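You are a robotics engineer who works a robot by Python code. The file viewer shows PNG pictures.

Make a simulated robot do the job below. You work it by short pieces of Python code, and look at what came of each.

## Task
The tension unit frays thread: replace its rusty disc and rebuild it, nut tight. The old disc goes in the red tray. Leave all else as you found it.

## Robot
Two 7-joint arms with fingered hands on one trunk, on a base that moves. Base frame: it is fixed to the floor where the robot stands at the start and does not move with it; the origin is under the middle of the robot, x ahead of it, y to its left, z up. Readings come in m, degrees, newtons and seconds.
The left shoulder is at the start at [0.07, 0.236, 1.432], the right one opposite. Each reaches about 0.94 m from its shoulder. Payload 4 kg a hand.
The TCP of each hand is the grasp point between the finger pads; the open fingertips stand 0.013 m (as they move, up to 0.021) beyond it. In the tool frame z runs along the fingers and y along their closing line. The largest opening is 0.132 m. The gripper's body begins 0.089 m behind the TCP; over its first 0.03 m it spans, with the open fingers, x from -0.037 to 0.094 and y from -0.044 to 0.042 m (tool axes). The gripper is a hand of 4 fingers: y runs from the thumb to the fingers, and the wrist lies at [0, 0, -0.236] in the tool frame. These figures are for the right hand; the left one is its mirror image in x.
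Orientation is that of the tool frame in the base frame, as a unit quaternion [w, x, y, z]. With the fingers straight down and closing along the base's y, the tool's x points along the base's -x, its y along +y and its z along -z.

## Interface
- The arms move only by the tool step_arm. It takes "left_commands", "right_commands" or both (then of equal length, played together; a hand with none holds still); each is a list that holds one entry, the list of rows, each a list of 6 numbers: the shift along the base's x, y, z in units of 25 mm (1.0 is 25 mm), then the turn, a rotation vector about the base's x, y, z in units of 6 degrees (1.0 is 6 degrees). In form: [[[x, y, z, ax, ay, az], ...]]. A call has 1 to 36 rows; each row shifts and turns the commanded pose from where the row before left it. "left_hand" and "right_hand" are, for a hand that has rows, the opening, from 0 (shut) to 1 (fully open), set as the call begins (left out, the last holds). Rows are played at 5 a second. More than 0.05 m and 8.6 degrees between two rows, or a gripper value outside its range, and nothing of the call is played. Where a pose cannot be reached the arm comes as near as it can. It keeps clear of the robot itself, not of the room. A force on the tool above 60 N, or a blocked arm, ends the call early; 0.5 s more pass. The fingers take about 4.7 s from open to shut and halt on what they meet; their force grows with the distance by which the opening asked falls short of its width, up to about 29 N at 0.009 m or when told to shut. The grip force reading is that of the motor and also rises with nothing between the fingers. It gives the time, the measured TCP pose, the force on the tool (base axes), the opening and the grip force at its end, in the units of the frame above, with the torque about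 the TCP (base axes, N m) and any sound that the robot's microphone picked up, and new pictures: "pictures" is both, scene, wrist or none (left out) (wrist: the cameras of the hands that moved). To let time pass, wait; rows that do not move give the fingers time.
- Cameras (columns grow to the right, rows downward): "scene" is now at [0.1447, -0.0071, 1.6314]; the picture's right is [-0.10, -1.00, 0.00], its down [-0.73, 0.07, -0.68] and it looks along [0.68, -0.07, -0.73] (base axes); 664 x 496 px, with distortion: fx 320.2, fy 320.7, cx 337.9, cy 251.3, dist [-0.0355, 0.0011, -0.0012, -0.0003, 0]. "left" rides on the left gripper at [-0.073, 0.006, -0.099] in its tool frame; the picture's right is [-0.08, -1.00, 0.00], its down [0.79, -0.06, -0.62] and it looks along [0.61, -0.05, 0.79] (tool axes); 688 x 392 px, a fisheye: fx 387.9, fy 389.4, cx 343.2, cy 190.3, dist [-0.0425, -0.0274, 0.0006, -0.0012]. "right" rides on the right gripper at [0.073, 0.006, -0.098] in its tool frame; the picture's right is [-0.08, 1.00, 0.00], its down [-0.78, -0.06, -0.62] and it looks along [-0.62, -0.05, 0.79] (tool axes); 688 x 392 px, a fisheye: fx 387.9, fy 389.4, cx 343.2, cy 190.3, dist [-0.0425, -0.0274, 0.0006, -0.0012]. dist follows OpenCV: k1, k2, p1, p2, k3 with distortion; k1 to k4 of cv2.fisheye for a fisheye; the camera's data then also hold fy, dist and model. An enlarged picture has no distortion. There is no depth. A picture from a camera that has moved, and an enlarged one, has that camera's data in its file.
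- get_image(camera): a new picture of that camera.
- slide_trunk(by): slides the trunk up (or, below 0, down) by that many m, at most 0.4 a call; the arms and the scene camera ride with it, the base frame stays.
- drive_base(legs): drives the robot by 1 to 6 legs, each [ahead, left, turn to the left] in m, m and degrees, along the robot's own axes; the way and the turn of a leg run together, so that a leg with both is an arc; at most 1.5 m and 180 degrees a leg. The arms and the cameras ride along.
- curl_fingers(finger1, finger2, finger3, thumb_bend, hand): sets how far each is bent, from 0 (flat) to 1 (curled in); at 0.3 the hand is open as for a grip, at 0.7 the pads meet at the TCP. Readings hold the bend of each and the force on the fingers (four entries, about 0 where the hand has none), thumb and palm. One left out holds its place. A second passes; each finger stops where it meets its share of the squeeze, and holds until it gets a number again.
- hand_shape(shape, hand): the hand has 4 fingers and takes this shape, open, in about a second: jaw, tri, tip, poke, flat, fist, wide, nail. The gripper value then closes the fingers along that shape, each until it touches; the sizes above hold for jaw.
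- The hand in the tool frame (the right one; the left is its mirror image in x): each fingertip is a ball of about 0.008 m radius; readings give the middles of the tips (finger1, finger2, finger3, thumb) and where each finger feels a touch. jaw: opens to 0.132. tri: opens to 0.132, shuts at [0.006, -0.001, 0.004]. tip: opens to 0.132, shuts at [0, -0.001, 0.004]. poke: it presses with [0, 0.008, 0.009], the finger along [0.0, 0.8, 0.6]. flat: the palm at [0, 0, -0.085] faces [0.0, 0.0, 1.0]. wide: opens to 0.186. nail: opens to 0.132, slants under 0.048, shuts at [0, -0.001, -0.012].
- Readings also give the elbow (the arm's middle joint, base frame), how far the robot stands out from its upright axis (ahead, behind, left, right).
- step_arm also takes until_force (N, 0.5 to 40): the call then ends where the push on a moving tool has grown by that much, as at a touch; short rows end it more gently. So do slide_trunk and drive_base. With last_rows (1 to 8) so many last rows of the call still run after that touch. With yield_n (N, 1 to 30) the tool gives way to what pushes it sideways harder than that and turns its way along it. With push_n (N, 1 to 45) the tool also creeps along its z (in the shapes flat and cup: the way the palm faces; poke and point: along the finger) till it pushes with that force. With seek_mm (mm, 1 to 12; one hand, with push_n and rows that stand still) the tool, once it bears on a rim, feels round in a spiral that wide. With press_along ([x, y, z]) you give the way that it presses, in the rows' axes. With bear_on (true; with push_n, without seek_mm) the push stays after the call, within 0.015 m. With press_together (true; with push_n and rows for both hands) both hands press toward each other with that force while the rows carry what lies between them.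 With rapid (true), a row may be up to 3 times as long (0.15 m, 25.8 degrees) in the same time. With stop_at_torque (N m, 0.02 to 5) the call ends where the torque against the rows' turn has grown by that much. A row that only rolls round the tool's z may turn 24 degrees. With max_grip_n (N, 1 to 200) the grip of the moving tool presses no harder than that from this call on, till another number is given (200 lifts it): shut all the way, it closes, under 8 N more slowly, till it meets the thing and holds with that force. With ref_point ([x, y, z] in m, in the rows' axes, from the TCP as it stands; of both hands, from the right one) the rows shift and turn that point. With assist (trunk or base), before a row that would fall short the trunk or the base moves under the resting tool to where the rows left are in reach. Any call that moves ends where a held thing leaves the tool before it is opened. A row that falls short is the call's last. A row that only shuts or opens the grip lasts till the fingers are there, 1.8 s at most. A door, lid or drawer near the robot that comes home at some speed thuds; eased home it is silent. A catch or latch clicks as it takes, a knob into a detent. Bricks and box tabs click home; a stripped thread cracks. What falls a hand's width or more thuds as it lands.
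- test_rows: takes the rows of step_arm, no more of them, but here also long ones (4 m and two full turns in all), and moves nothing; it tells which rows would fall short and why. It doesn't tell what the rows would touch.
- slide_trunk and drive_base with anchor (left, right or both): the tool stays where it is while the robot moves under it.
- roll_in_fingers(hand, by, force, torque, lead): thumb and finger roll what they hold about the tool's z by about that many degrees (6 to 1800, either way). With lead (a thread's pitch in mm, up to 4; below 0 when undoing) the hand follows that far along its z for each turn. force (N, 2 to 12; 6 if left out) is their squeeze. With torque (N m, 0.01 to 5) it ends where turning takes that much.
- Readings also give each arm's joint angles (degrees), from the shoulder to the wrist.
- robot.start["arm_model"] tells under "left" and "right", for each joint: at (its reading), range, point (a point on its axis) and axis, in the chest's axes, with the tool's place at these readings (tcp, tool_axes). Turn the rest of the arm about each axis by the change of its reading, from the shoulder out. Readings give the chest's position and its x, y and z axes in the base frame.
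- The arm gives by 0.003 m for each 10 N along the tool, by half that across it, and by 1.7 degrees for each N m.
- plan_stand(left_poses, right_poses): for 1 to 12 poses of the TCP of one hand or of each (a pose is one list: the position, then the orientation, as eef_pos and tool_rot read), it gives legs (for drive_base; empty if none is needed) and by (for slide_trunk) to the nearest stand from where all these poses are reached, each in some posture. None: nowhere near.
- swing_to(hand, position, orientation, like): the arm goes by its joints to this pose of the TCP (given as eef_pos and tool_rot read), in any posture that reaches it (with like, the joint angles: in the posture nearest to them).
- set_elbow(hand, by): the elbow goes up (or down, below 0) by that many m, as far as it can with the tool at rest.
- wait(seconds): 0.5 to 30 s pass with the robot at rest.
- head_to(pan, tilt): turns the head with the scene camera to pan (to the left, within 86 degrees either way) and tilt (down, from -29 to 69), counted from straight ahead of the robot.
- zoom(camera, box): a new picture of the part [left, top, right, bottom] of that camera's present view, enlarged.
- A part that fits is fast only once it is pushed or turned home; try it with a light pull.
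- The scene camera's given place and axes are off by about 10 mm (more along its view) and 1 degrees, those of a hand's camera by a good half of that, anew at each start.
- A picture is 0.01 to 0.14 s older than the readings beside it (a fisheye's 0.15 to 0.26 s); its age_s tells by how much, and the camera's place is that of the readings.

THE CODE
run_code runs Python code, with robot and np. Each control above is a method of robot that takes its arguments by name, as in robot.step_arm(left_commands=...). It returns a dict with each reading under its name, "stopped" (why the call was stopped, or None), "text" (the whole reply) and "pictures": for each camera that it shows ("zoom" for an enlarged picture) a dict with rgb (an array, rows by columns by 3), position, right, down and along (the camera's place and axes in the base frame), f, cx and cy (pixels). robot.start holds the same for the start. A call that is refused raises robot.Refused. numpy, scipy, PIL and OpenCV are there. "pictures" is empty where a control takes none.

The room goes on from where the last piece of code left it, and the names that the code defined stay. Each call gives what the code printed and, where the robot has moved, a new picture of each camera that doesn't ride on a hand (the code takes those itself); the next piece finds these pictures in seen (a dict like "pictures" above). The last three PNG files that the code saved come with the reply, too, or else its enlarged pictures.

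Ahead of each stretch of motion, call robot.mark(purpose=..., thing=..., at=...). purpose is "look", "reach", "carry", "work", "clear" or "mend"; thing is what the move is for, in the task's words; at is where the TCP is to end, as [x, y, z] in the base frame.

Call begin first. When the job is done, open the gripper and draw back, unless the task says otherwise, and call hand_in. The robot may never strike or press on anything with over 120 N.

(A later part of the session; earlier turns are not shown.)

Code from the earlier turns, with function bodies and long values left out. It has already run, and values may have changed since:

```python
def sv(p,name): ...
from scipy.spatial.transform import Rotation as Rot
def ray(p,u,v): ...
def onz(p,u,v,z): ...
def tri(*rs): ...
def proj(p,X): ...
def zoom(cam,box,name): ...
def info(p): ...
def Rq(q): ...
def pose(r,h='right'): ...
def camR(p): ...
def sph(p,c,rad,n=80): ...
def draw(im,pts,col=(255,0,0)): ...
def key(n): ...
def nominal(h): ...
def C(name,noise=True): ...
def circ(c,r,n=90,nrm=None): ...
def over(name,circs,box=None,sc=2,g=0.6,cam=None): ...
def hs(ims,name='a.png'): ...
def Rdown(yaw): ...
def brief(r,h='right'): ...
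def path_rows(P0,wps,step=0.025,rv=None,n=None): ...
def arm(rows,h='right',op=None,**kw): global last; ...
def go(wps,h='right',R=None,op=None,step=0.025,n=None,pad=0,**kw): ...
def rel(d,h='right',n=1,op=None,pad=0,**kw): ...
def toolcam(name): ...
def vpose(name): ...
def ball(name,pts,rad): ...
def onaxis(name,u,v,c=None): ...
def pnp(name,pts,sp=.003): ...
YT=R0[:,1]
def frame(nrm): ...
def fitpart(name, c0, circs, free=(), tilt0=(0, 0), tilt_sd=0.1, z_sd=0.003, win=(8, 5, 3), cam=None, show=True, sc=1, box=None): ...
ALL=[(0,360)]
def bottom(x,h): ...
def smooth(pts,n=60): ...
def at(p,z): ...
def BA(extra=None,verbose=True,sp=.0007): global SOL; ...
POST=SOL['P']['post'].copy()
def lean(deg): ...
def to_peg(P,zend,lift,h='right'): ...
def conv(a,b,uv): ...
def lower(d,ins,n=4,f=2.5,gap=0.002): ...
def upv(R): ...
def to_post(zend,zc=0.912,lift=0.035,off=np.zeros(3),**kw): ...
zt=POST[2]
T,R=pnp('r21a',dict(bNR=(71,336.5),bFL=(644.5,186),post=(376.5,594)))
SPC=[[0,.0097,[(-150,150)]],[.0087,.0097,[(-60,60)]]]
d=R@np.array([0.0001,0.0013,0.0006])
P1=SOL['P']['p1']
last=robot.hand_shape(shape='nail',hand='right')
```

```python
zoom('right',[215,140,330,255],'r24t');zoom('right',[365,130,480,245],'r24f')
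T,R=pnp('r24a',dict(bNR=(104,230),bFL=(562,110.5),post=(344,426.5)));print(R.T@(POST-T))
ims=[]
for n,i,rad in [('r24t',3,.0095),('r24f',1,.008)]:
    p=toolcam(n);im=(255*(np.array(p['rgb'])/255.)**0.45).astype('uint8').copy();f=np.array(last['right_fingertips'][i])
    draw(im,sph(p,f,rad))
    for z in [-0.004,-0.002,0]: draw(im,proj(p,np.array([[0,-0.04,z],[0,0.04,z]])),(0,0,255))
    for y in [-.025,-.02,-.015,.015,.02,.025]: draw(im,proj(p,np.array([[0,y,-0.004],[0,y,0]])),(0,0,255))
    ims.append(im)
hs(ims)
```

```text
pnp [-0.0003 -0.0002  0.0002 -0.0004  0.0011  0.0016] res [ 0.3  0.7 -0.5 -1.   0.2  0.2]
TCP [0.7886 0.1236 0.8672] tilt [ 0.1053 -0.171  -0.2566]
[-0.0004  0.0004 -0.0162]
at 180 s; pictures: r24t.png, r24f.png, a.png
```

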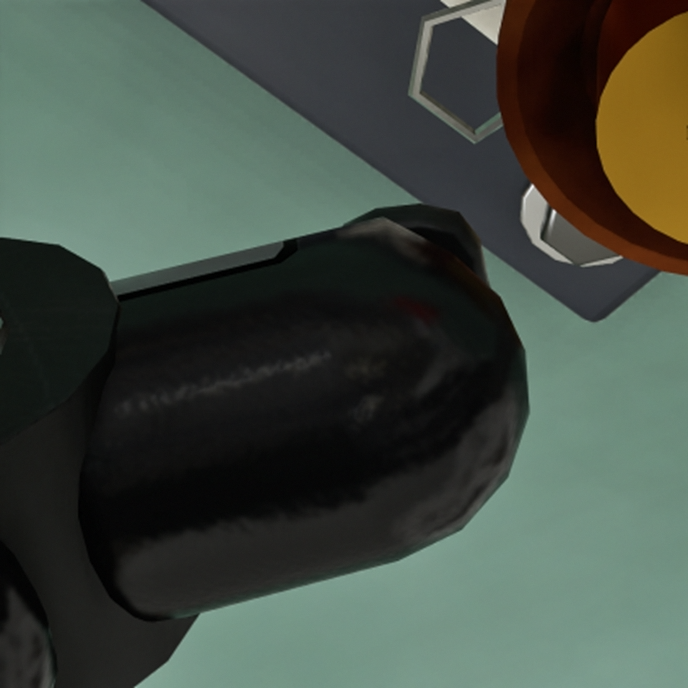

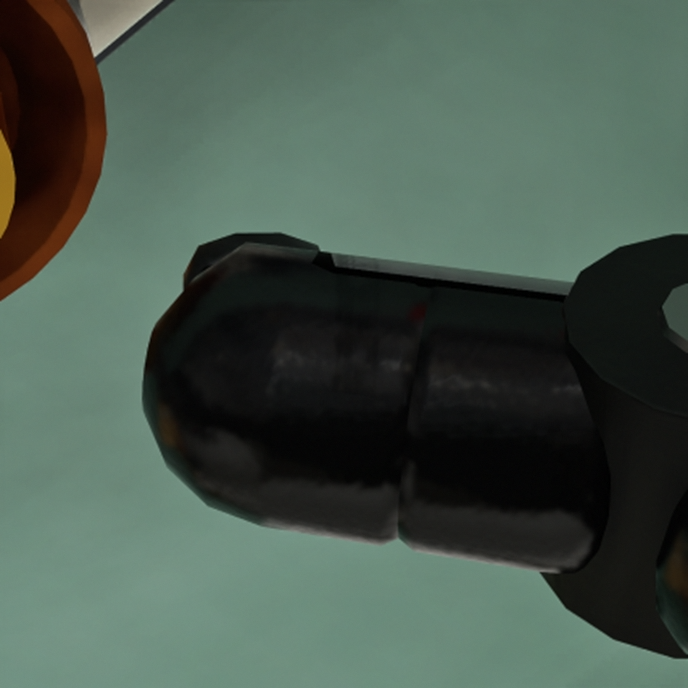

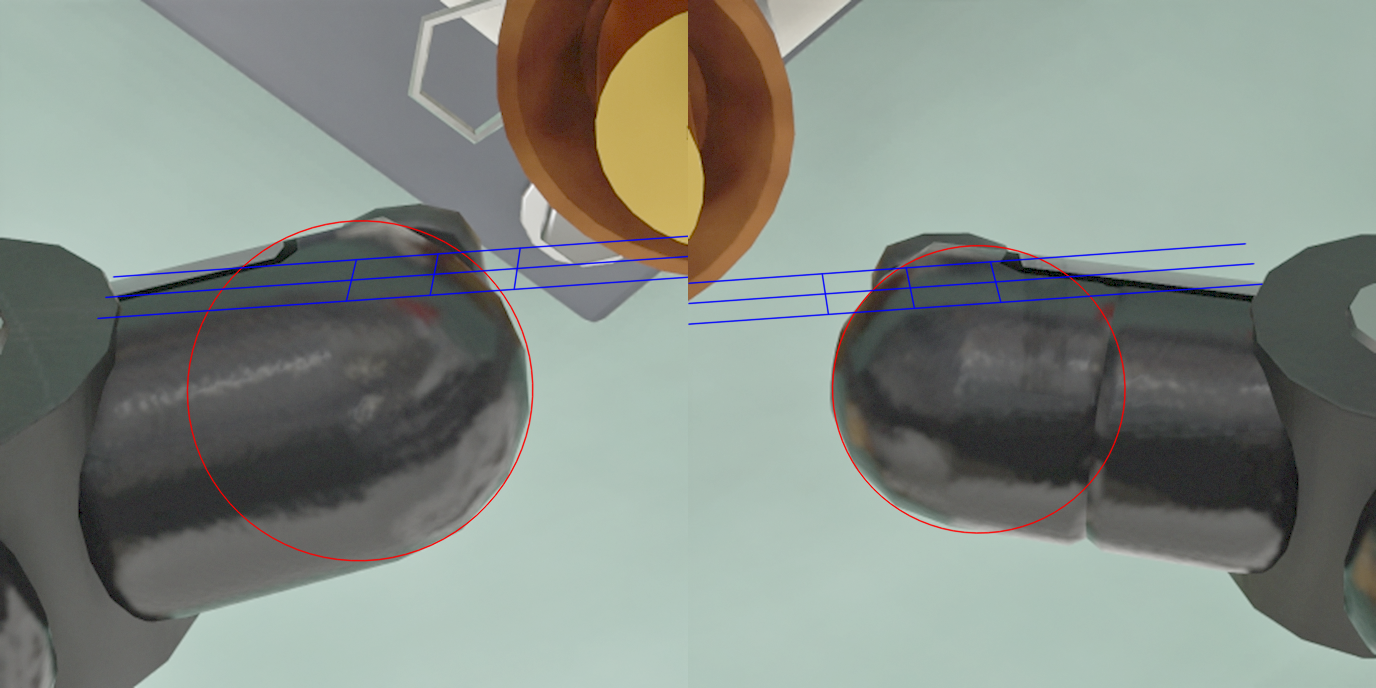

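```python
R0=lean(0)
d=at(POST,0.8505)+0.0003*YT-T;print(d)
arm(path_rows(np.zeros(3),[[d[0],d[1],d[2]*0.5],d],n=4,rv=Rot.from_matrix(R0@R.T).as_rotvec())+[[0]*6],op=0.0245)
brief(rel([0,0,-0.005],n=5,pad=2,until_force=2.5))
zoom('right',[200,30,490,320],'r25a');zoom('left',[540,0,655,50],'l25');zoom('right',[275,130,415,270],'r25b')
```

```text
[ 0.0002 -0.0004 -0.0167]
t 182.8 stopped None
  eef_pos [0.7899, 0.1244, 0.8456]
  tool_rot [-0.001, 0.481, 0.877, -0.003]
  wrist_force [0.2, 0.7, 0.0]
  wrist_torque [-0.01, 0.02, -0.01]
  opening 0.024
  grip_force 0.1
  finger forces [0.0, 0.8, 0.0, 0.0, 0.0, 0.0]
  fingertips [[0.023, 0.102, -0.0111], [0.0003, 0.02, -0.0097], [-0.0231, 0.1039, -0.0125], [-0.0003, -0.0222, -0.0117]]
  joint angles [12.1, -6.2, -25.4, 78.7, -10.2, -92.3, -14.5]
  > right_touch: [-, [0.0013, 0.0151, -0.0027], -, -]
  > right joints allow a turn about the tool's z of: [80.0, -300.0]
at 183 s; pictures: scene, r25a.png, l25.png, r25b.png
```

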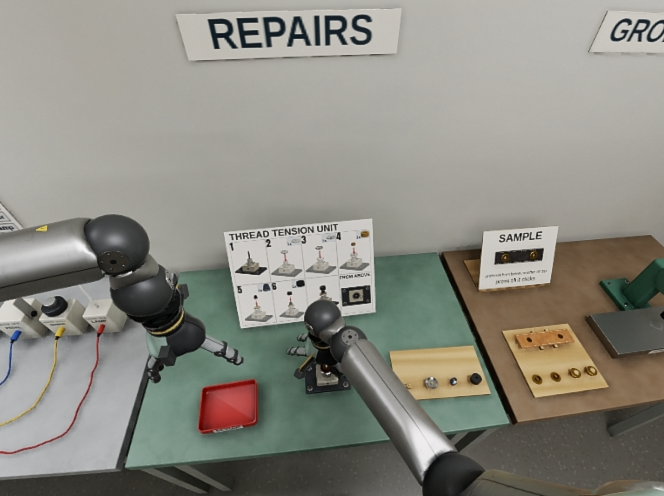

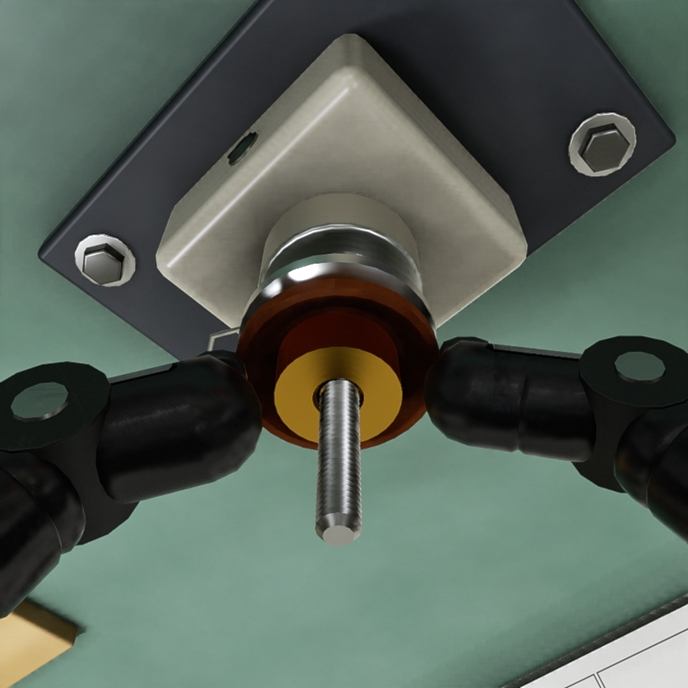

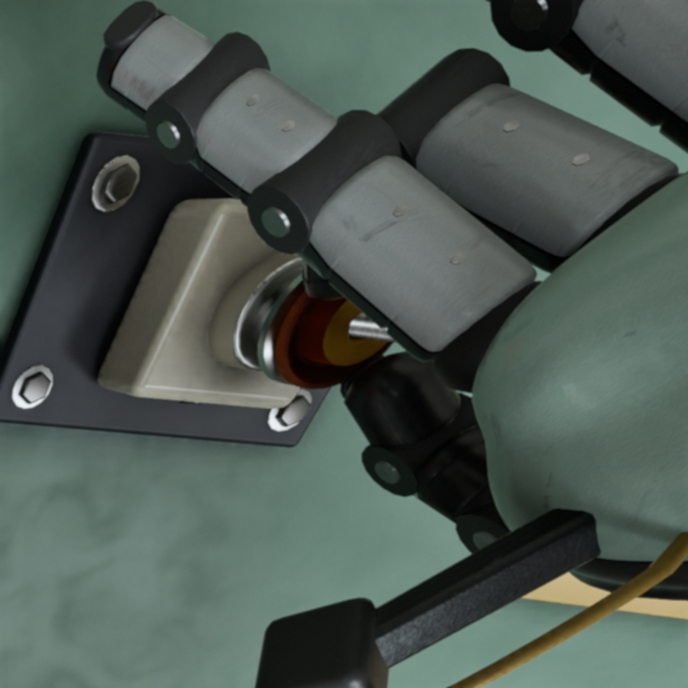

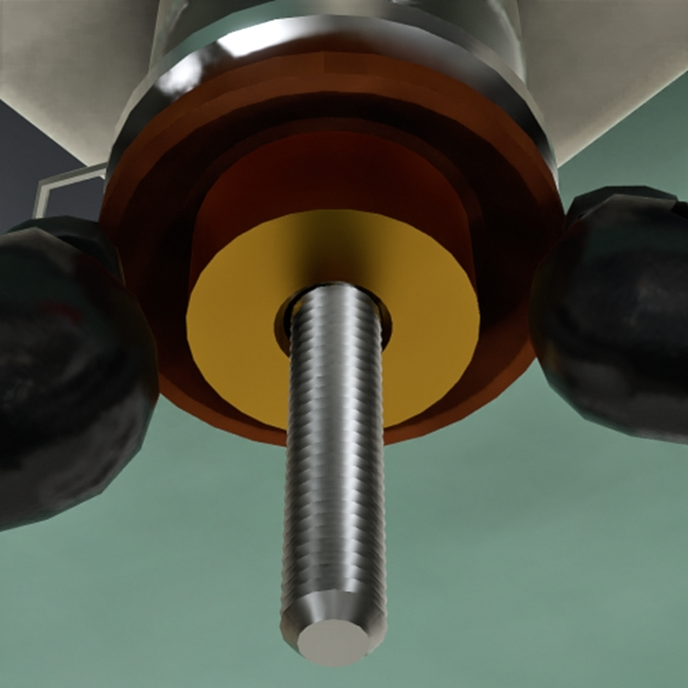

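```python
T,R=pnp('r25a',dict(bNR=(102,267),bFL=(607,150.5),post=(338.5,535.5)));print(R.T@(at(POST,0.856)-T),upv(R))
x,im1=fitpart('r25b',R.T@(at(POST,zt-.0272)-T),SPC,tilt0=upv(R));print(T+R@x[:3]-POST)
DISC=[[0,.0163,[(-70,70),(120,165),(195,240)]],[0.0021,.0163,[(-70,70)]],[0,.0149,[(-70,70)]]]
x,im2=fitpart('r25b',R.T@(at(POST,zt-.0332)-T),DISC,tilt0=upv(R),free=[(2,1)],win=(7,5,3));print(T+R@x[:3]-POST)
hs([im1,im2])
```

```text
pnp [-0.0012 -0.002   0.0014 -0.0003  0.0019  0.0003] res [ 0.  -0.2 -0.8 -0.5  0.5  0.4]
TCP [0.7885 0.1233 0.8463] tilt [-0.0183  0.2493 -0.0972]
[-0.0002 -0.0002 -0.0097] (np.float64(-0.00209759859570201), np.float64(0.0038335427876832855))
r25b c mm [  0.41  -0.46 -10.61] tilt deg [ 0.4 -0.8] free [] med px 0.25
[-0.0005  0.0004 -0.0265]
r25b c mm [ 0.44 -0.53 -5.11] tilt deg [ 0.4 -0.8] free [14.87] med px 0.8
[-0.0006  0.0004 -0.032 ]
at 183 s; pictures: a.png
```

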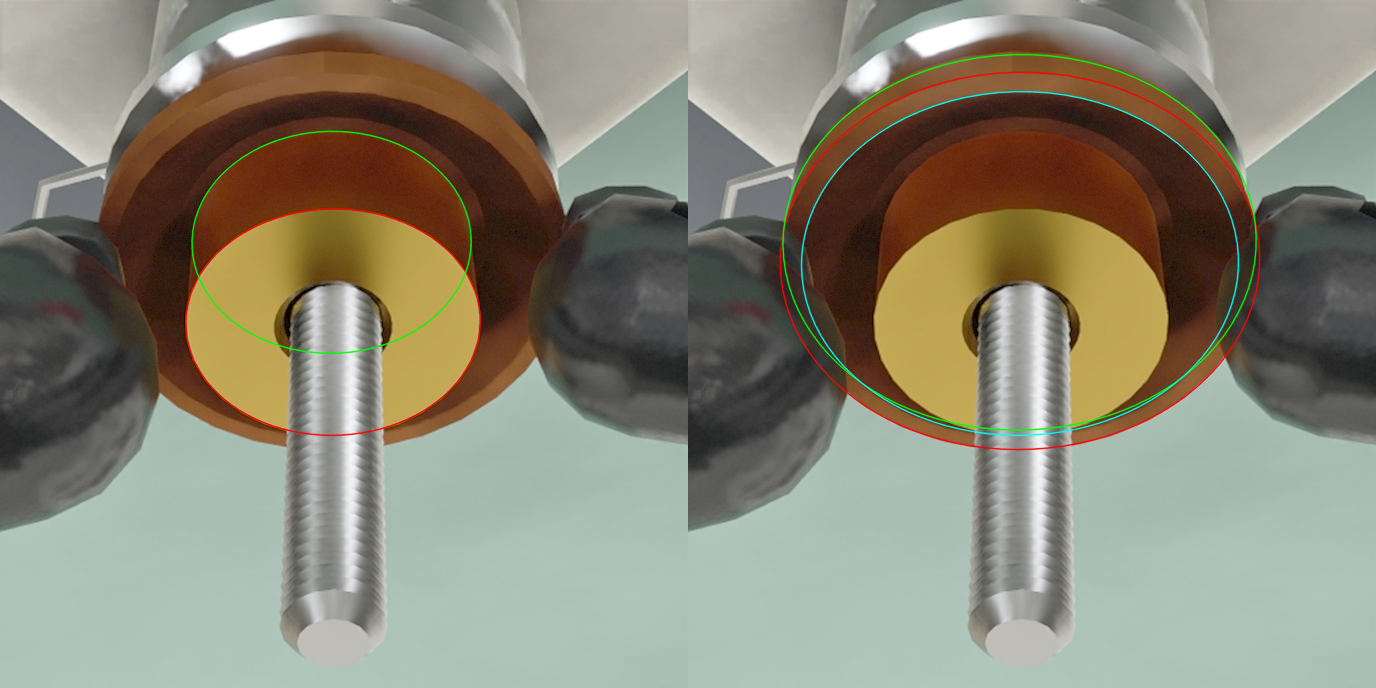

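```python
rel([0,0,0.0019])
brief(arm([[0]*6]*2,op=0.0195))
brief(rel([0,0,-0.0012],n=2,until_force=3))
brief(arm([[0]*6]*4,op=0,max_grip_n=12))
zoom('right',[200,30,490,320],'r26a');zoom('left',[540,0,655,50],'l26');zoom('right',[275,130,415,270],'r26b')
```

```text
t 184.8 stopped None
  eef_pos [0.7893, 0.1246, 0.8485]
  tool_rot [-0.001, 0.481, 0.877, -0.003]
  wrist_force [0.1, -0.1, 0.0]
  wrist_torque [0.02, -0.04, 0.04]
  opening 0.0208
  grip_force 0.0
  finger forces [0.0, 0.0, 0.0, 0.0, 0.1, 0.0]
  fingertips [[0.0234, 0.0999, -0.0091], [0.0002, 0.0182, -0.0103], [-0.0233, 0.101, -0.0099], [0.0004, -0.0201, -0.0129]]
  joint angles [12.1, -6.2, -25.3, 79.0, -10.3, -92.6, -14.5]
  > right joints allow a turn about the tool's z of: [80.0, -300.0]
t 185.4 stopped None
  eef_pos [0.7895, 0.1239, 0.8463]
  tool_rot [-0.001, 0.481, 0.877, -0.003]
  wrist_force [0.0, -0.2, 0.8]
  wrist_torque [0.01, 0.03, 0.02]
  opening 0.0208
  grip_force 0.1
  finger forces [0.1, 0.1, 0.1, 0.0, 0.0, 0.0]
  fingertips [[0.0234, 0.0999, -0.0091], [0.0002, 0.0182, -0.0103], [-0.0233, 0.101, -0.0099], [0.0004, -0.0201, -0.0129]]
  joint angles [12.1, -6.2, -25.4, 78.9, -10.3, -92.5, -14.5]
  > right joints allow a turn about the tool's z of: [80.0, -300.0]
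t 187.1 stopped None
  eef_pos [0.7896, 0.1232, 0.8469]
  tool_rot [-0.001, 0.481, 0.877, -0.002]
  wrist_force [0.3, -1.3, 3.9]
  wrist_torque [-0.01, 0.02, -0.05]
  opening 0.0129
  grip_force 11.6
  finger forces [0.0, 8.8, 0.1, 0.0, 8.3, 0.0]
  fingertips [[0.023, 0.0871, -0.0016], [-0.0001, 0.0146, -0.0113], [-0.0234, 0.0902, -0.0026], [0.0005, -0.0156, -0.0127]]
  joint angles [12.1, -6.2, -25.4, 78.9, -10.3, -92.6, -14.5]
  > right_touch: [-, [-0.0013, 0.0085, -0.0041], -, [-0.0008, -0.0098, -0.0053]]
  > right joints allow a turn about the tool's z of: [80.0, -300.0]
at 187 s; pictures: scene, r26a.png, l26.png, r26b.png
```

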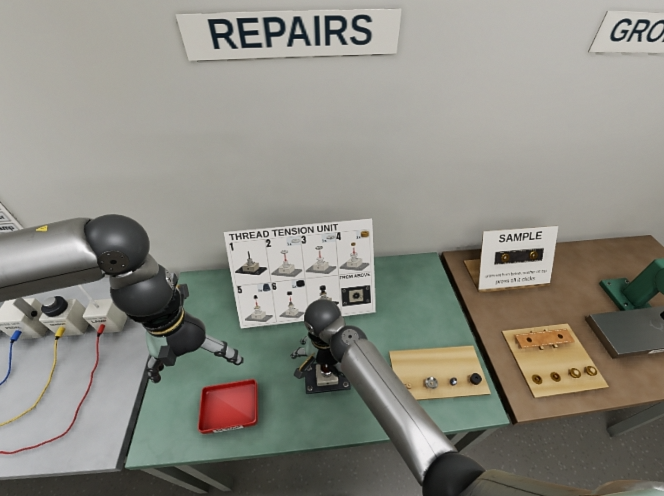

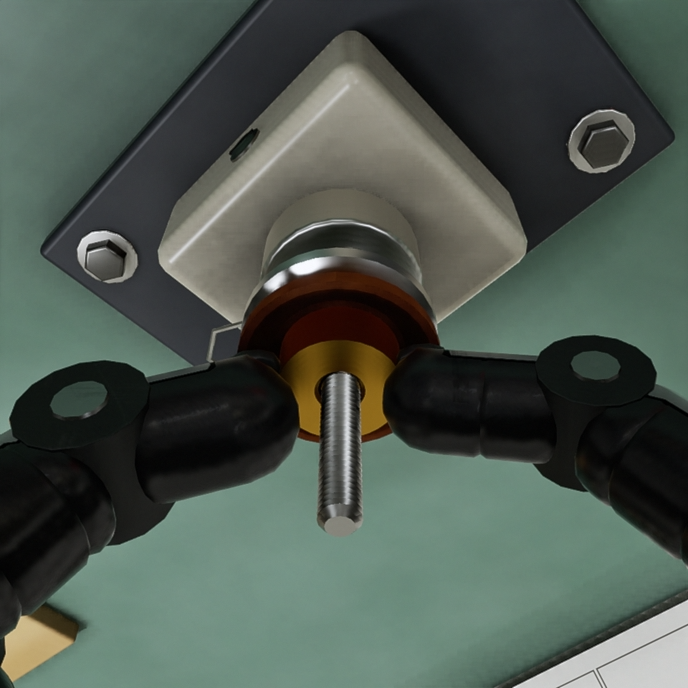

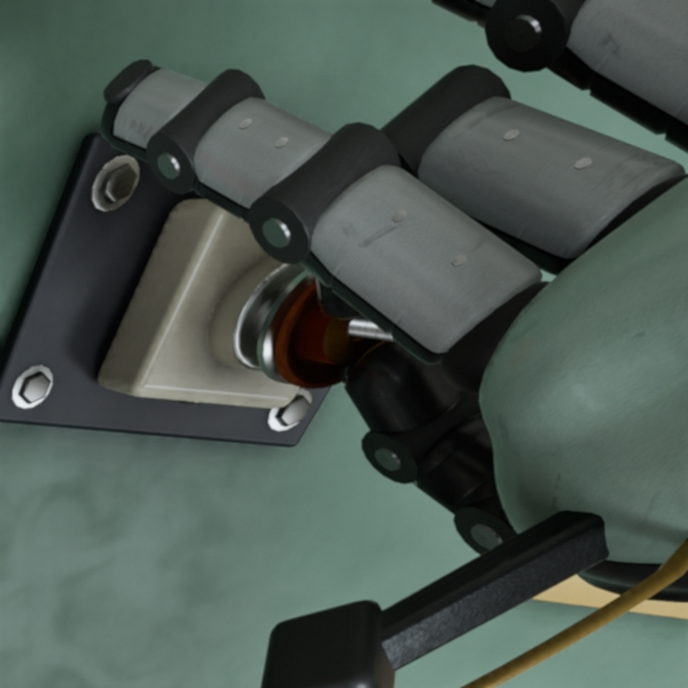

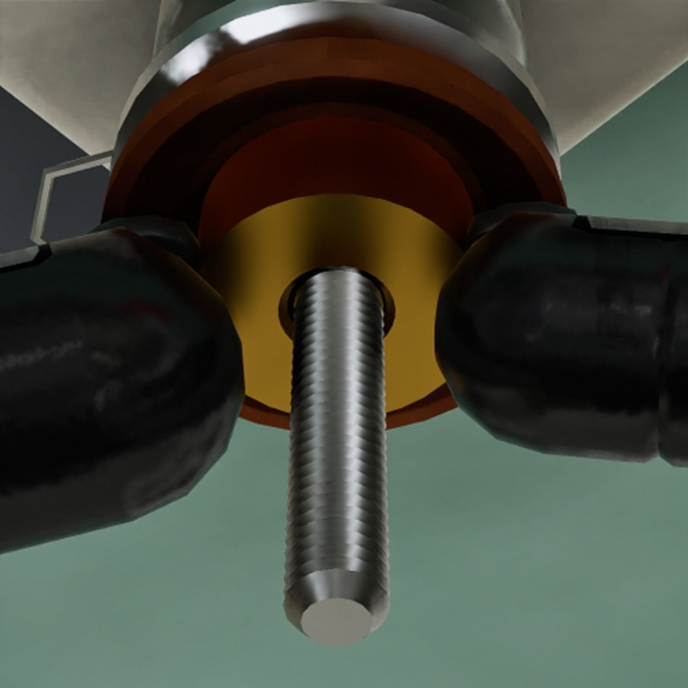

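```python
robot.mark(purpose='carry',thing='spacer',at=[P1[0],P1[1],0.80])
brief(arm([[0,0,z/25,0,0,0] for z in [0.7,1,1.5,2,2.5,2.5]]+[[0]*6]))
zoom('right',[200,30,490,320],'r27a');zoom('left',[540,0,655,50],'l27');zoom('right',[275,130,415,270],'r27b')
```

```text
t 189.0 stopped None
  eef_pos [0.7897, 0.1239, 0.8569]
  tool_rot [-0.001, 0.481, 0.877, -0.003]
  wrist_force [-0.4, -0.9, -0.2]
  wrist_torque [0.0, -0.03, -0.01]
  opening 0.0116
  grip_force 12.2
  finger forces [0.1, 10.9, 0.1, 0.1, 10.0, 0.0]
  fingertips [[0.0234, 0.0783, 0.0035], [-0.0001, 0.0146, -0.0113], [-0.0239, 0.0785, 0.0036], [0.0005, -0.0156, -0.0127]]
  joint angles [12.0, -6.4, -25.2, 80.4, -10.4, -94.0, -14.5]
  > right_touch: [-, [-0.0017, 0.0088, -0.0041], -, [-0.0012, -0.0095, -0.005]]
  > right joints allow a turn about the tool's z of: [100.0, -220.0]
at 189 s; pictures: scene, r27a.png, l27.png, r27b.png
```

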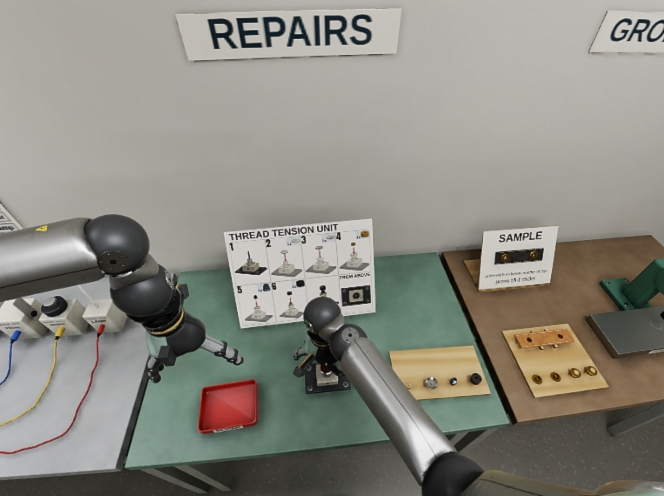

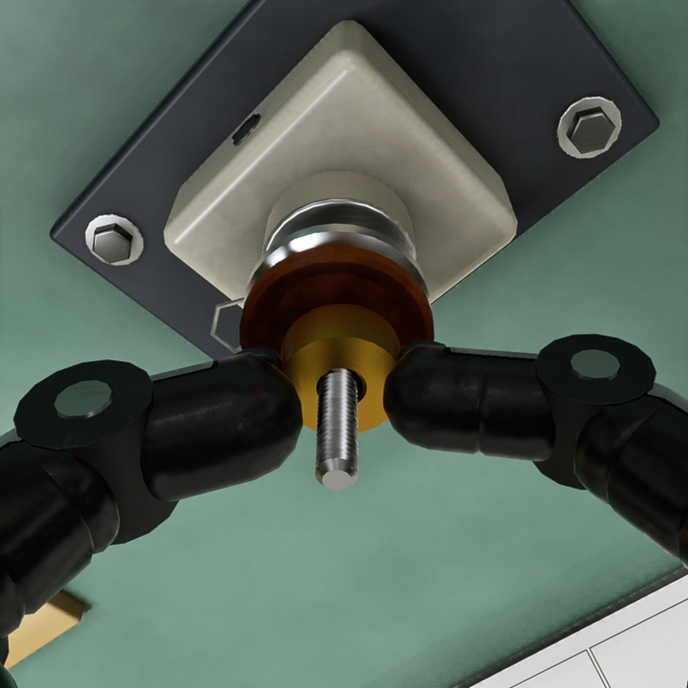

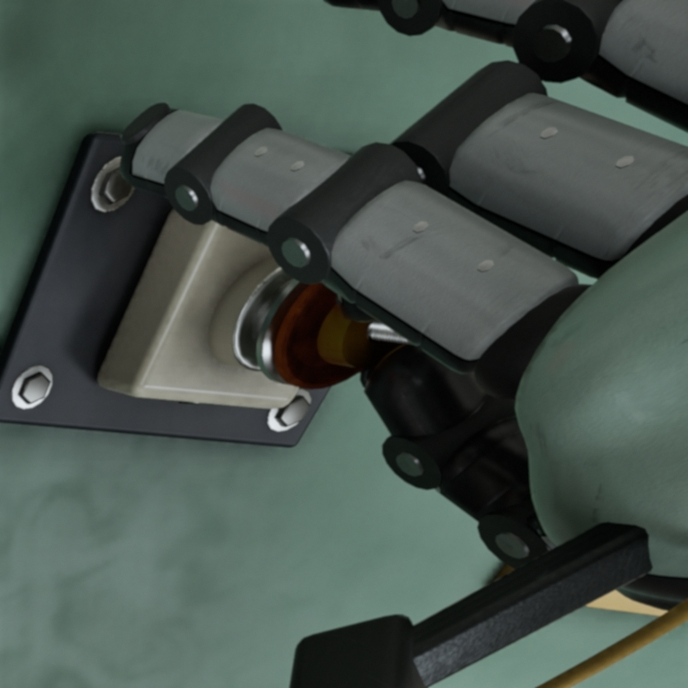

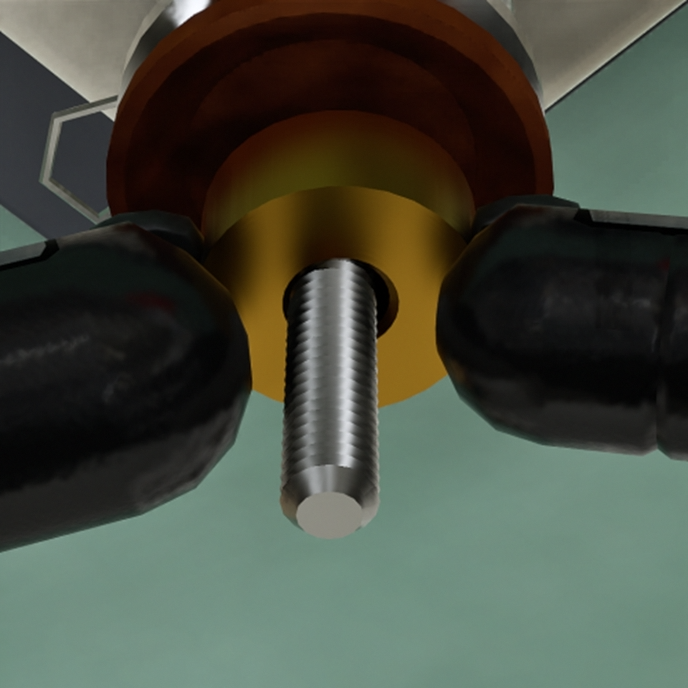

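```python
def to_peg(P,zend,lift,side=np.zeros(3),zc=0.912,pad=5):
    T,R=pose(last)
    k=int(np.ceil(lift/0.004))
    rows=np.array([[0,0,lift/k/0.025,0,0,0]]*k);rows[0,:3]+=side/0.025;rows=rows.tolist()
    T1=T+[0,0,lift]+side;E=at(P,zend);zc=max(T1[2]+0.012,zc)
    rows+=path_rows(T1,smooth([T1,at(T1,zc),at(T1+(E-T1)*0.45,zc),at(E,zend+0.015),E]),step=0.032)+[[0]*6]*pad
    return arm(rows)
brief(to_peg(P1,0.829,0.030,side=-0.0004*YT,zc=0.90))
zoom('right',[200,30,490,320],'r28a');zoom('right',[275,130,415,270],'r28b');zoom('scene',[380,360,440,405],'s28')
```

```text
t 193.6 stopped None
  eef_pos [0.6735, -0.0632, 0.829]
  tool_rot [-0.001, 0.481, 0.877, -0.003]
  wrist_force [-0.5, -0.2, 1.0]
  wrist_torque [-0.01, 0.0, 0.02]
  opening 0.0115
  grip_force 11.7
  finger forces [0.0, 11.0, 0.0, 0.1, 10.3, 0.0]
  fingertips [[0.0234, 0.0783, 0.0035], [-0.0001, 0.0146, -0.0113], [-0.0223, 0.0769, 0.004], [0.0005, -0.0156, -0.0127]]
  joint angles [-3.9, -0.8, 3.1, 96.1, -17.6, -92.4, -36.4]
  > right_touch: [-, [-0.0014, 0.0085, -0.0046], -, [-0.0007, -0.0087, -0.005]]
  > right joints allow a turn about the tool's z of: [290.0, -190.0]
at 194 s; pictures: scene, r28a.png, r28b.png, s28.png
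```

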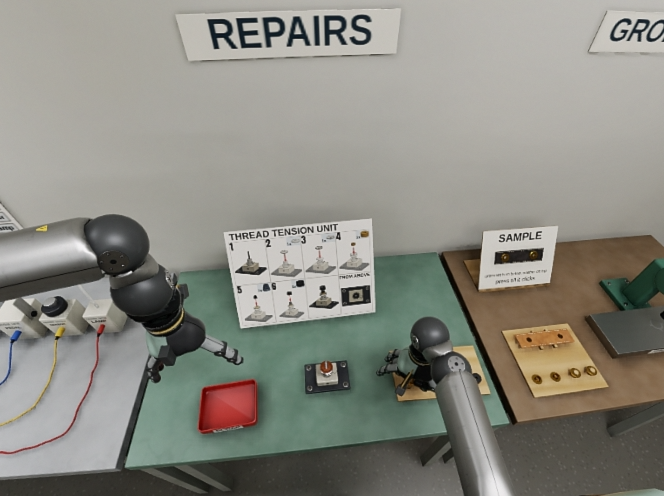

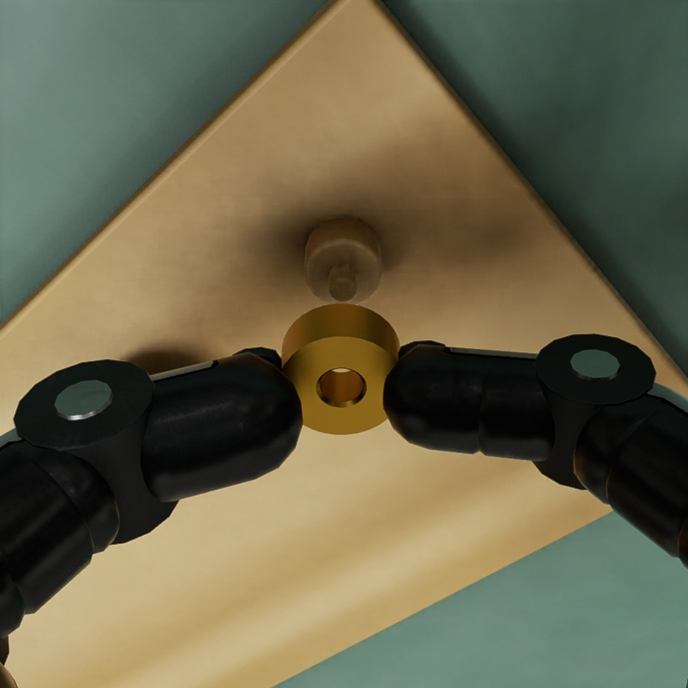

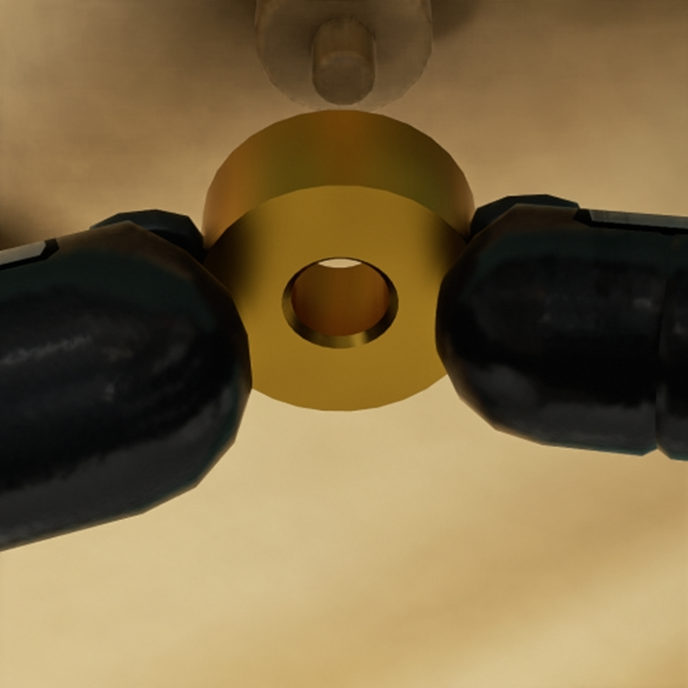

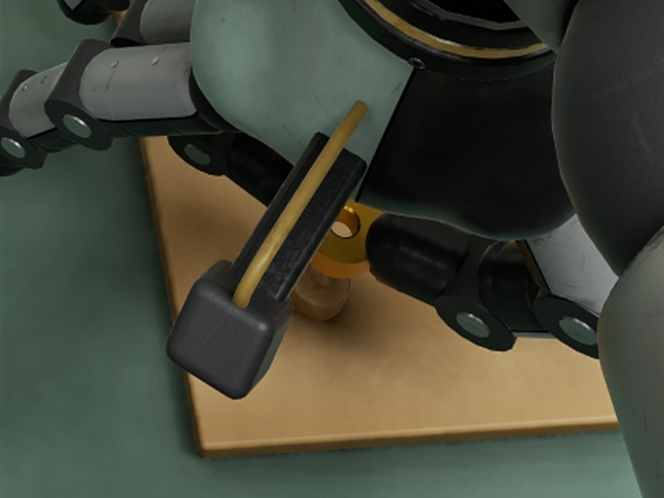

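```python
zoom('right',[288,55,403,170],'r28c')
T,R=vpose('r28c');print(T)
SPC=[[0,.0097,[(-60,60),(135,220)]],[.0087,.0097,[(-65,65)]],[0,.0039,ALL]]
xs,im1=fitpart('r28b',onz(toolcam('r28b'),340,303,-0.009),SPC,tilt0=upv(R),free=[(2,1)])
PEG=[[0,.0024,[(100,260)]],[.006,.0073,[(85,125),(235,275)]],[.016,.0073,[(-85,85)]]]
xp,im2=fitpart('r28c',R.T@(P1-T),PEG,tilt0=upv(R),tilt_sd=1e-4,z_sd=1e-5,free=[(2,0)],win=(12,6,3))
print(R@(xp[:3]-bottom(xs,.0087)))
xp2,im3=fitpart('r28c',R.T@(P1-T),PEG,tilt0=upv(R),tilt_sd=1e-4,z_sd=.003,win=(12,6,3))
print(R@(xp2[:3]-bottom(xs,.0087)))
hs([im1,im2])
```

```text
[ 0.6719 -0.063   0.829 ]
r28b c mm [ 0.39  0.   -8.12] tilt deg [ 0.3 -0.2] free [3.9] med px 0.25
r28c c mm [-2.11  0.09 23.91] tilt deg [-0.1  0.3] free [15.75] med px 0.43
[ 0.0014 -0.0021 -0.0233]
r28c c mm [-2.41  0.07 24.33] tilt deg [-0.1  0.3] free [] med px 0.51
[ 0.0015 -0.0024 -0.0237]
at 194 s; pictures: r28c.png, a.png
```

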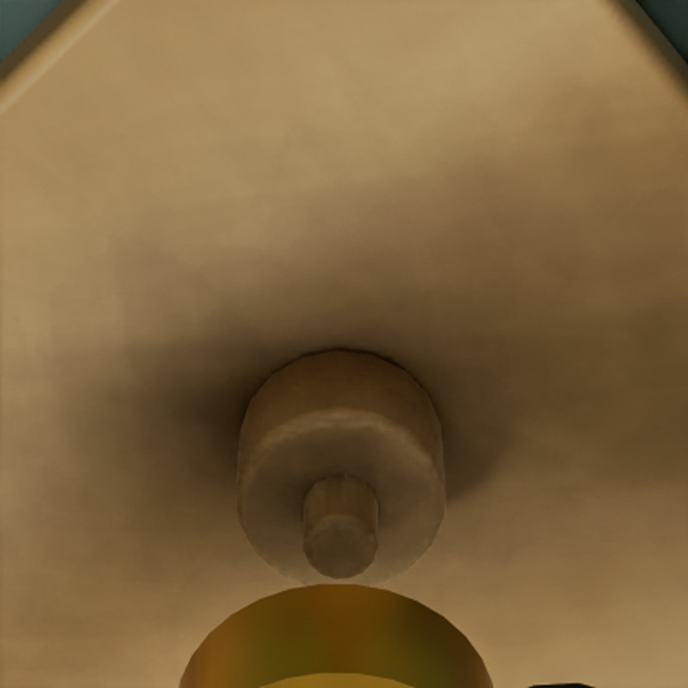

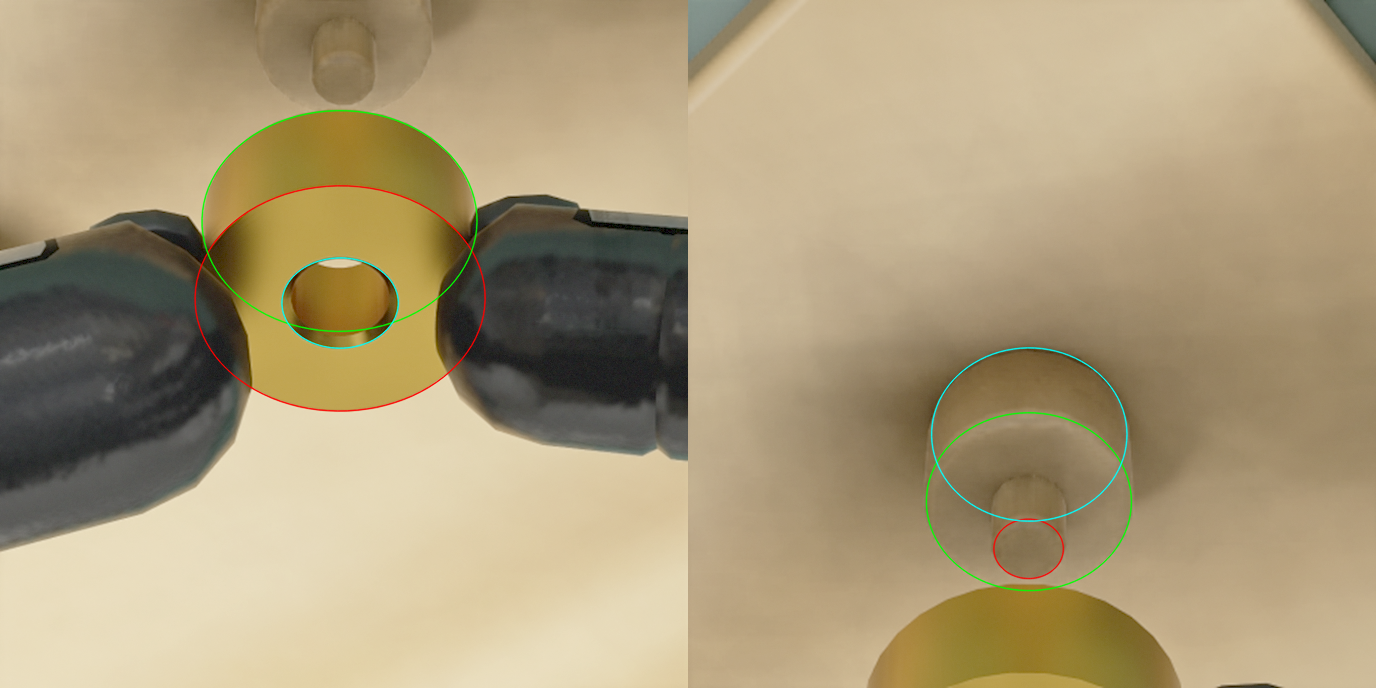

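```python
SPC_B=bottom(xs,.0087);d=R@(xp[:3]-SPC_B)
arm(path_rows(np.zeros(3),[[d[0],d[1],d[2]*0.6],d+[0,0,0.002]],n=4)+[[0]*6]*2)
zoom('right',[288,85,403,200],'r29c')
T,R=vpose('r29c');print(T)
xb,im=fitpart('r29c',SPC_B+R.T@np.array([0,0,-0.002-0.01575]),[[0,.0073,[(-80,80)]]],tilt0=upv(R),tilt_sd=1e-4,z_sd=1e-5,win=(20,8,3))
e=R@(xb[:3]-SPC_B);print(e);hs([im])
if np.linalg.norm(e[:2])<0.0007:
    brief(arm([[e[0]/0.025,e[1]/0.025,-0.04,0,0,0]]+[[0,0,-0.0015/0.025,0,0,0]]*5+[[0]*6],until_force=2.5))
    zoom('right',[200,30,490,320],'r30a')
```

```text
[ 0.6751 -0.0654  0.8063]
r29c c mm [ 0.51  0.39 18.33] tilt deg [-0.1  0.3] free [] med px 1.33
[ 0.0002  0.0003 -0.0178]
t 196.0 stopped stopped in row 3 (right hand): the force on the tool changed by as much as was asked; the commanded pose now lies on the row's line, as far along as the tool got
  eef_pos [0.6739, -0.0662, 0.8055]
  tool_rot [0.0, 0.48, 0.877, -0.002]
  wrist_force [-0.2, 0.7, -0.1]
  wrist_torque [0.03, 0.0, -0.02]
  opening 0.0116
  grip_force 11.9
  finger forces [0.1, 11.7, 0.1, 0.0, 10.4, 0.0]
  fingertips [[0.0234, 0.0783, 0.0035], [-0.0001, 0.0146, -0.0113], [-0.0223, 0.0769, 0.004], [-0.0004, -0.0155, -0.0117]]
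  joint angles [-3.3, 0.4, 2.3, 92.1, -17.2, -88.8, -35.9]
  > right_touch: [-, [-0.0012, 0.0092, -0.0034], -, [-0.0013, -0.0094, -0.0045]]
  > right joints allow a turn about the tool's z of: [200.0, -230.0]
  > stopped in row 3 (right hand): the force on the tool changed by as much as was asked; the commanded pose now lies on the row's line, as far along as the tool got
at 196 s; pictures: scene, r29c.png, a.png, r30a.png
```

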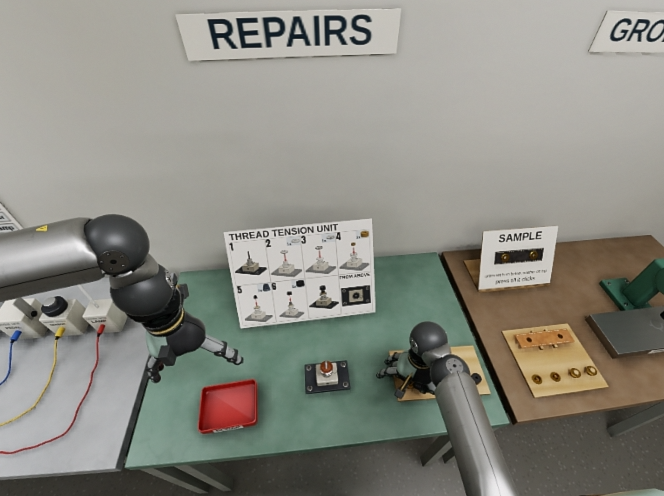

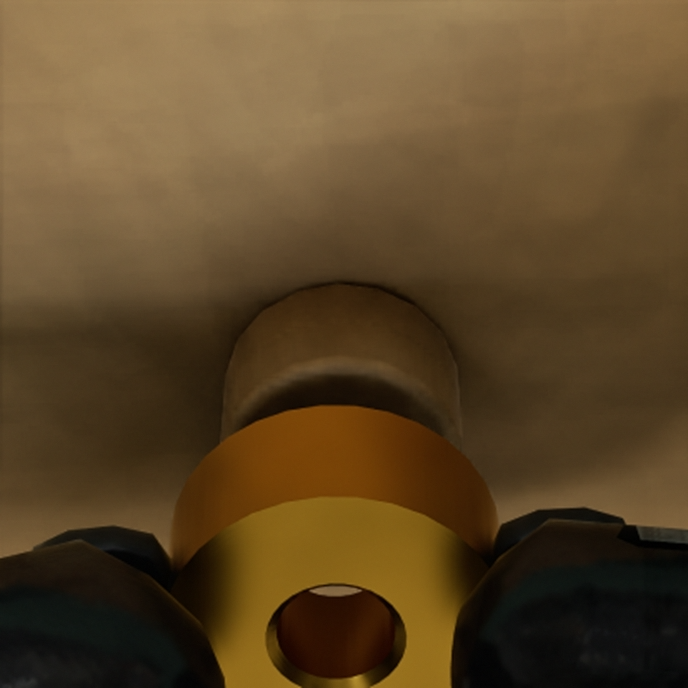

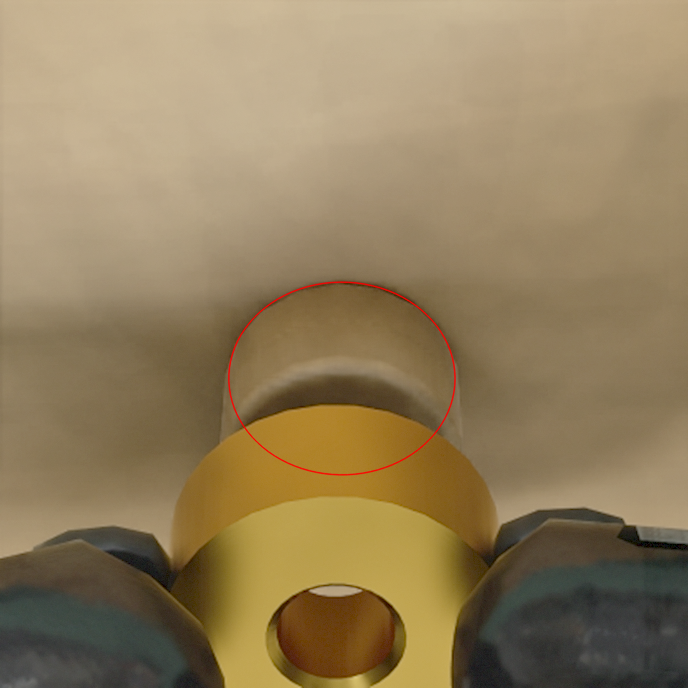

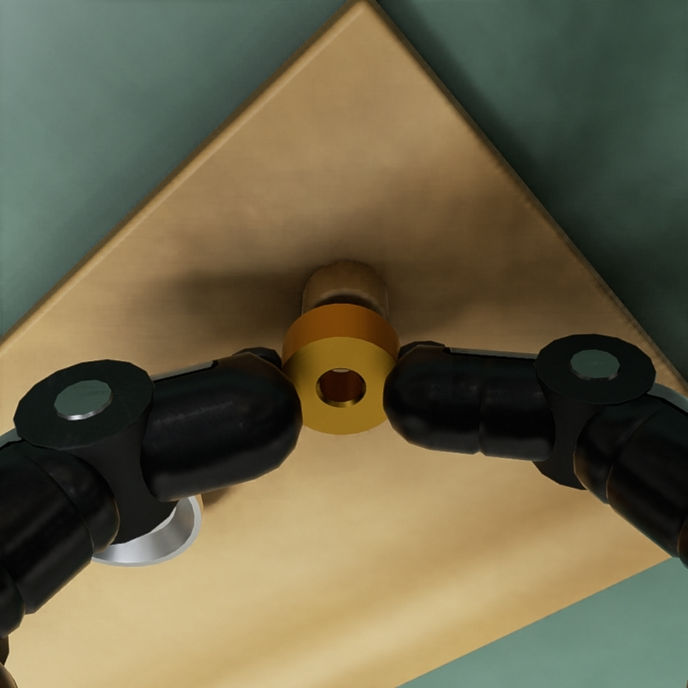

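```python
zoom('right',[288,85,403,200],'r30c');zoom('right',[275,130,415,270],'r30b')
T,R=vpose('r30c');print(T)
xs,im1=fitpart('r30b',xs[:3],SPC,tilt0=upv(R));SPC_B=bottom(xs,.0087)
xb,im=fitpart('r30c',SPC_B+R.T@np.array([0,0,-0.0001-0.01575]),[[0,.0073,[(-80,80)]]],tilt0=upv(R),tilt_sd=1e-4,z_sd=1e-5,win=(20,8,3))
e=R@(xb[:3]-SPC_B);print(e);hs([im1,im])
zoom('scene',[385,365,440,405],'s30');print(proj(C('s30'),P1-[0,0,.016]))
```

```text
[ 0.6742 -0.0646  0.8067]
r30b c mm [ 0.54 -0.04 -8.34] tilt deg [0.7 0.2] free [] med px 0.26
r30c c mm [ 1.32  0.78 16.21] tilt deg [-0.1  0.2] free [] med px 1.41
[ 0.0003  0.001  -0.0159]
[281.4447 267.6982]
at 196 s; pictures: r30b.png, a.png, s30.png
```

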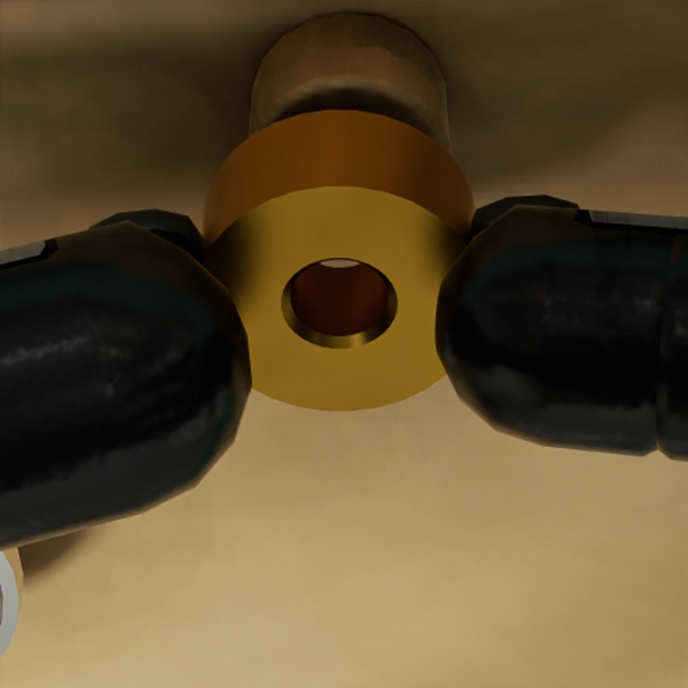

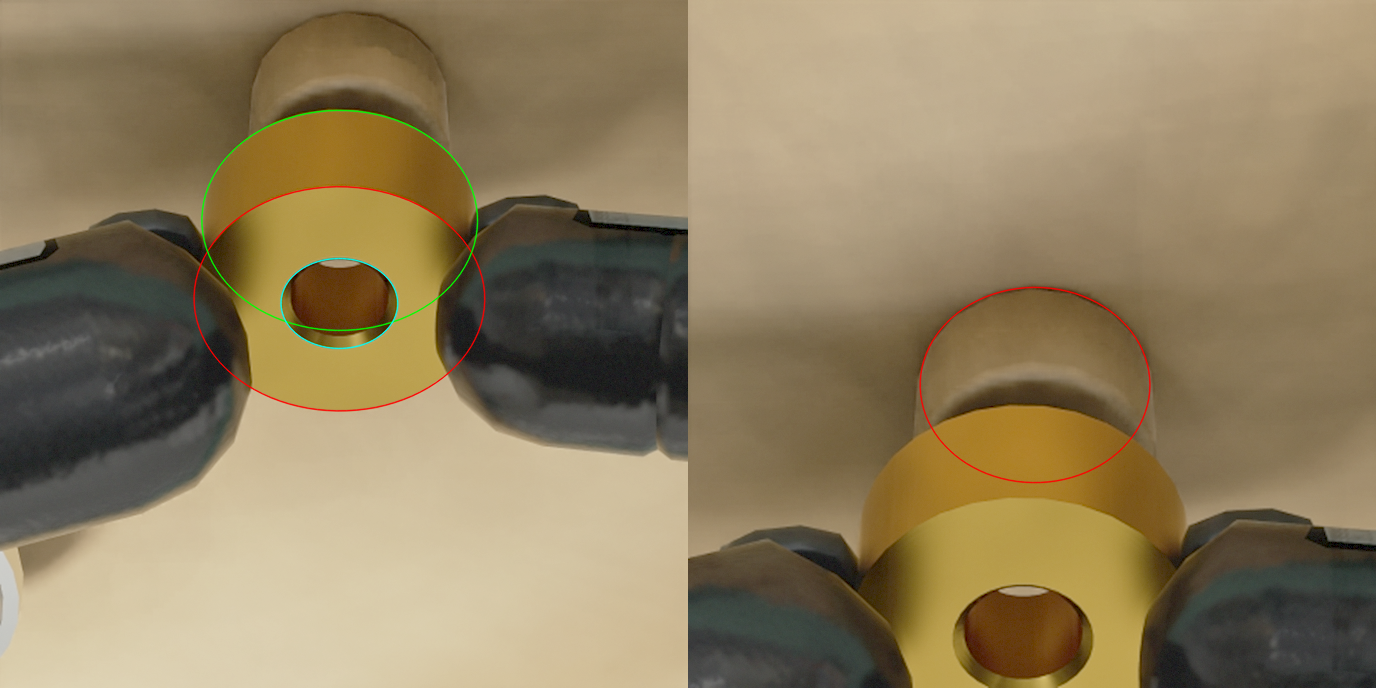

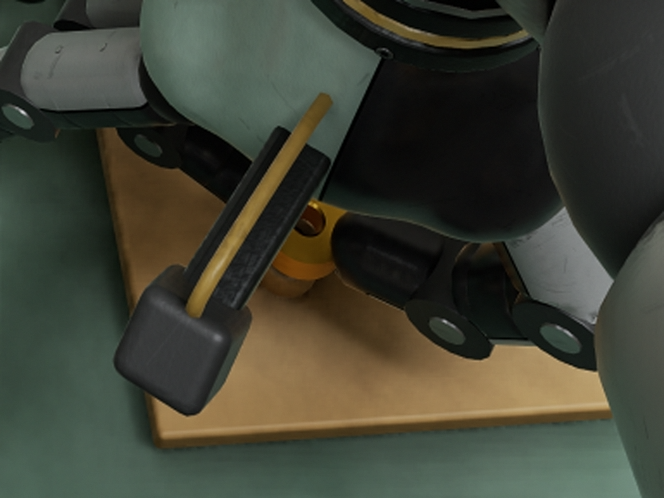

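```python
brief(arm([[e[0]/0.025,e[1]/0.025,0,0,0,0],[0,0,-0.02,0,0,0]]+[[0,0,-0.0014/0.025,0,0,0]]*5+[[0]*6],until_force=3))
zoom('right',[275,130,415,270],'r31b');zoom('right',[288,85,403,200],'r31c');print(vpose('r31b')[0])
```

```text
t 198.0 stopped stopped in row 7 (right hand): the force on the tool changed by as much as was asked; the commanded pose now lies on the row's line, as far along as the tool got
  eef_pos [0.6756, -0.0639, 0.8031]
  tool_rot [0.0, 0.48, 0.877, -0.002]
  wrist_force [0.3, 0.7, 0.4]
  wrist_torque [0.01, -0.02, -0.02]
  opening 0.0111
  grip_force 11.6
  finger forces [0.0, 11.0, 0.0, 0.0, 10.7, 0.0]
  fingertips [[0.0234, 0.0783, 0.0035], [-0.0002, 0.0129, -0.0114], [-0.0223, 0.0769, 0.004], [0.0, -0.0163, -0.0112]]
  joint angles [-3.2, 0.6, 1.9, 91.4, -17.1, -88.2, -35.6]
  > right_touch: [-, [-0.0012, 0.0059, -0.0054], -, [-0.0015, -0.011, -0.0032]]
  > right joints allow a turn about the tool's z of: [200.0, -230.0]
  > stopped in row 7 (right hand): the force on the tool changed by as much as was asked; the commanded pose now lies on the row's line, as far along as the tool got
[ 0.6741 -0.0639  0.8026]
at 198 s; pictures: scene, r31b.png, r31c.png
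```

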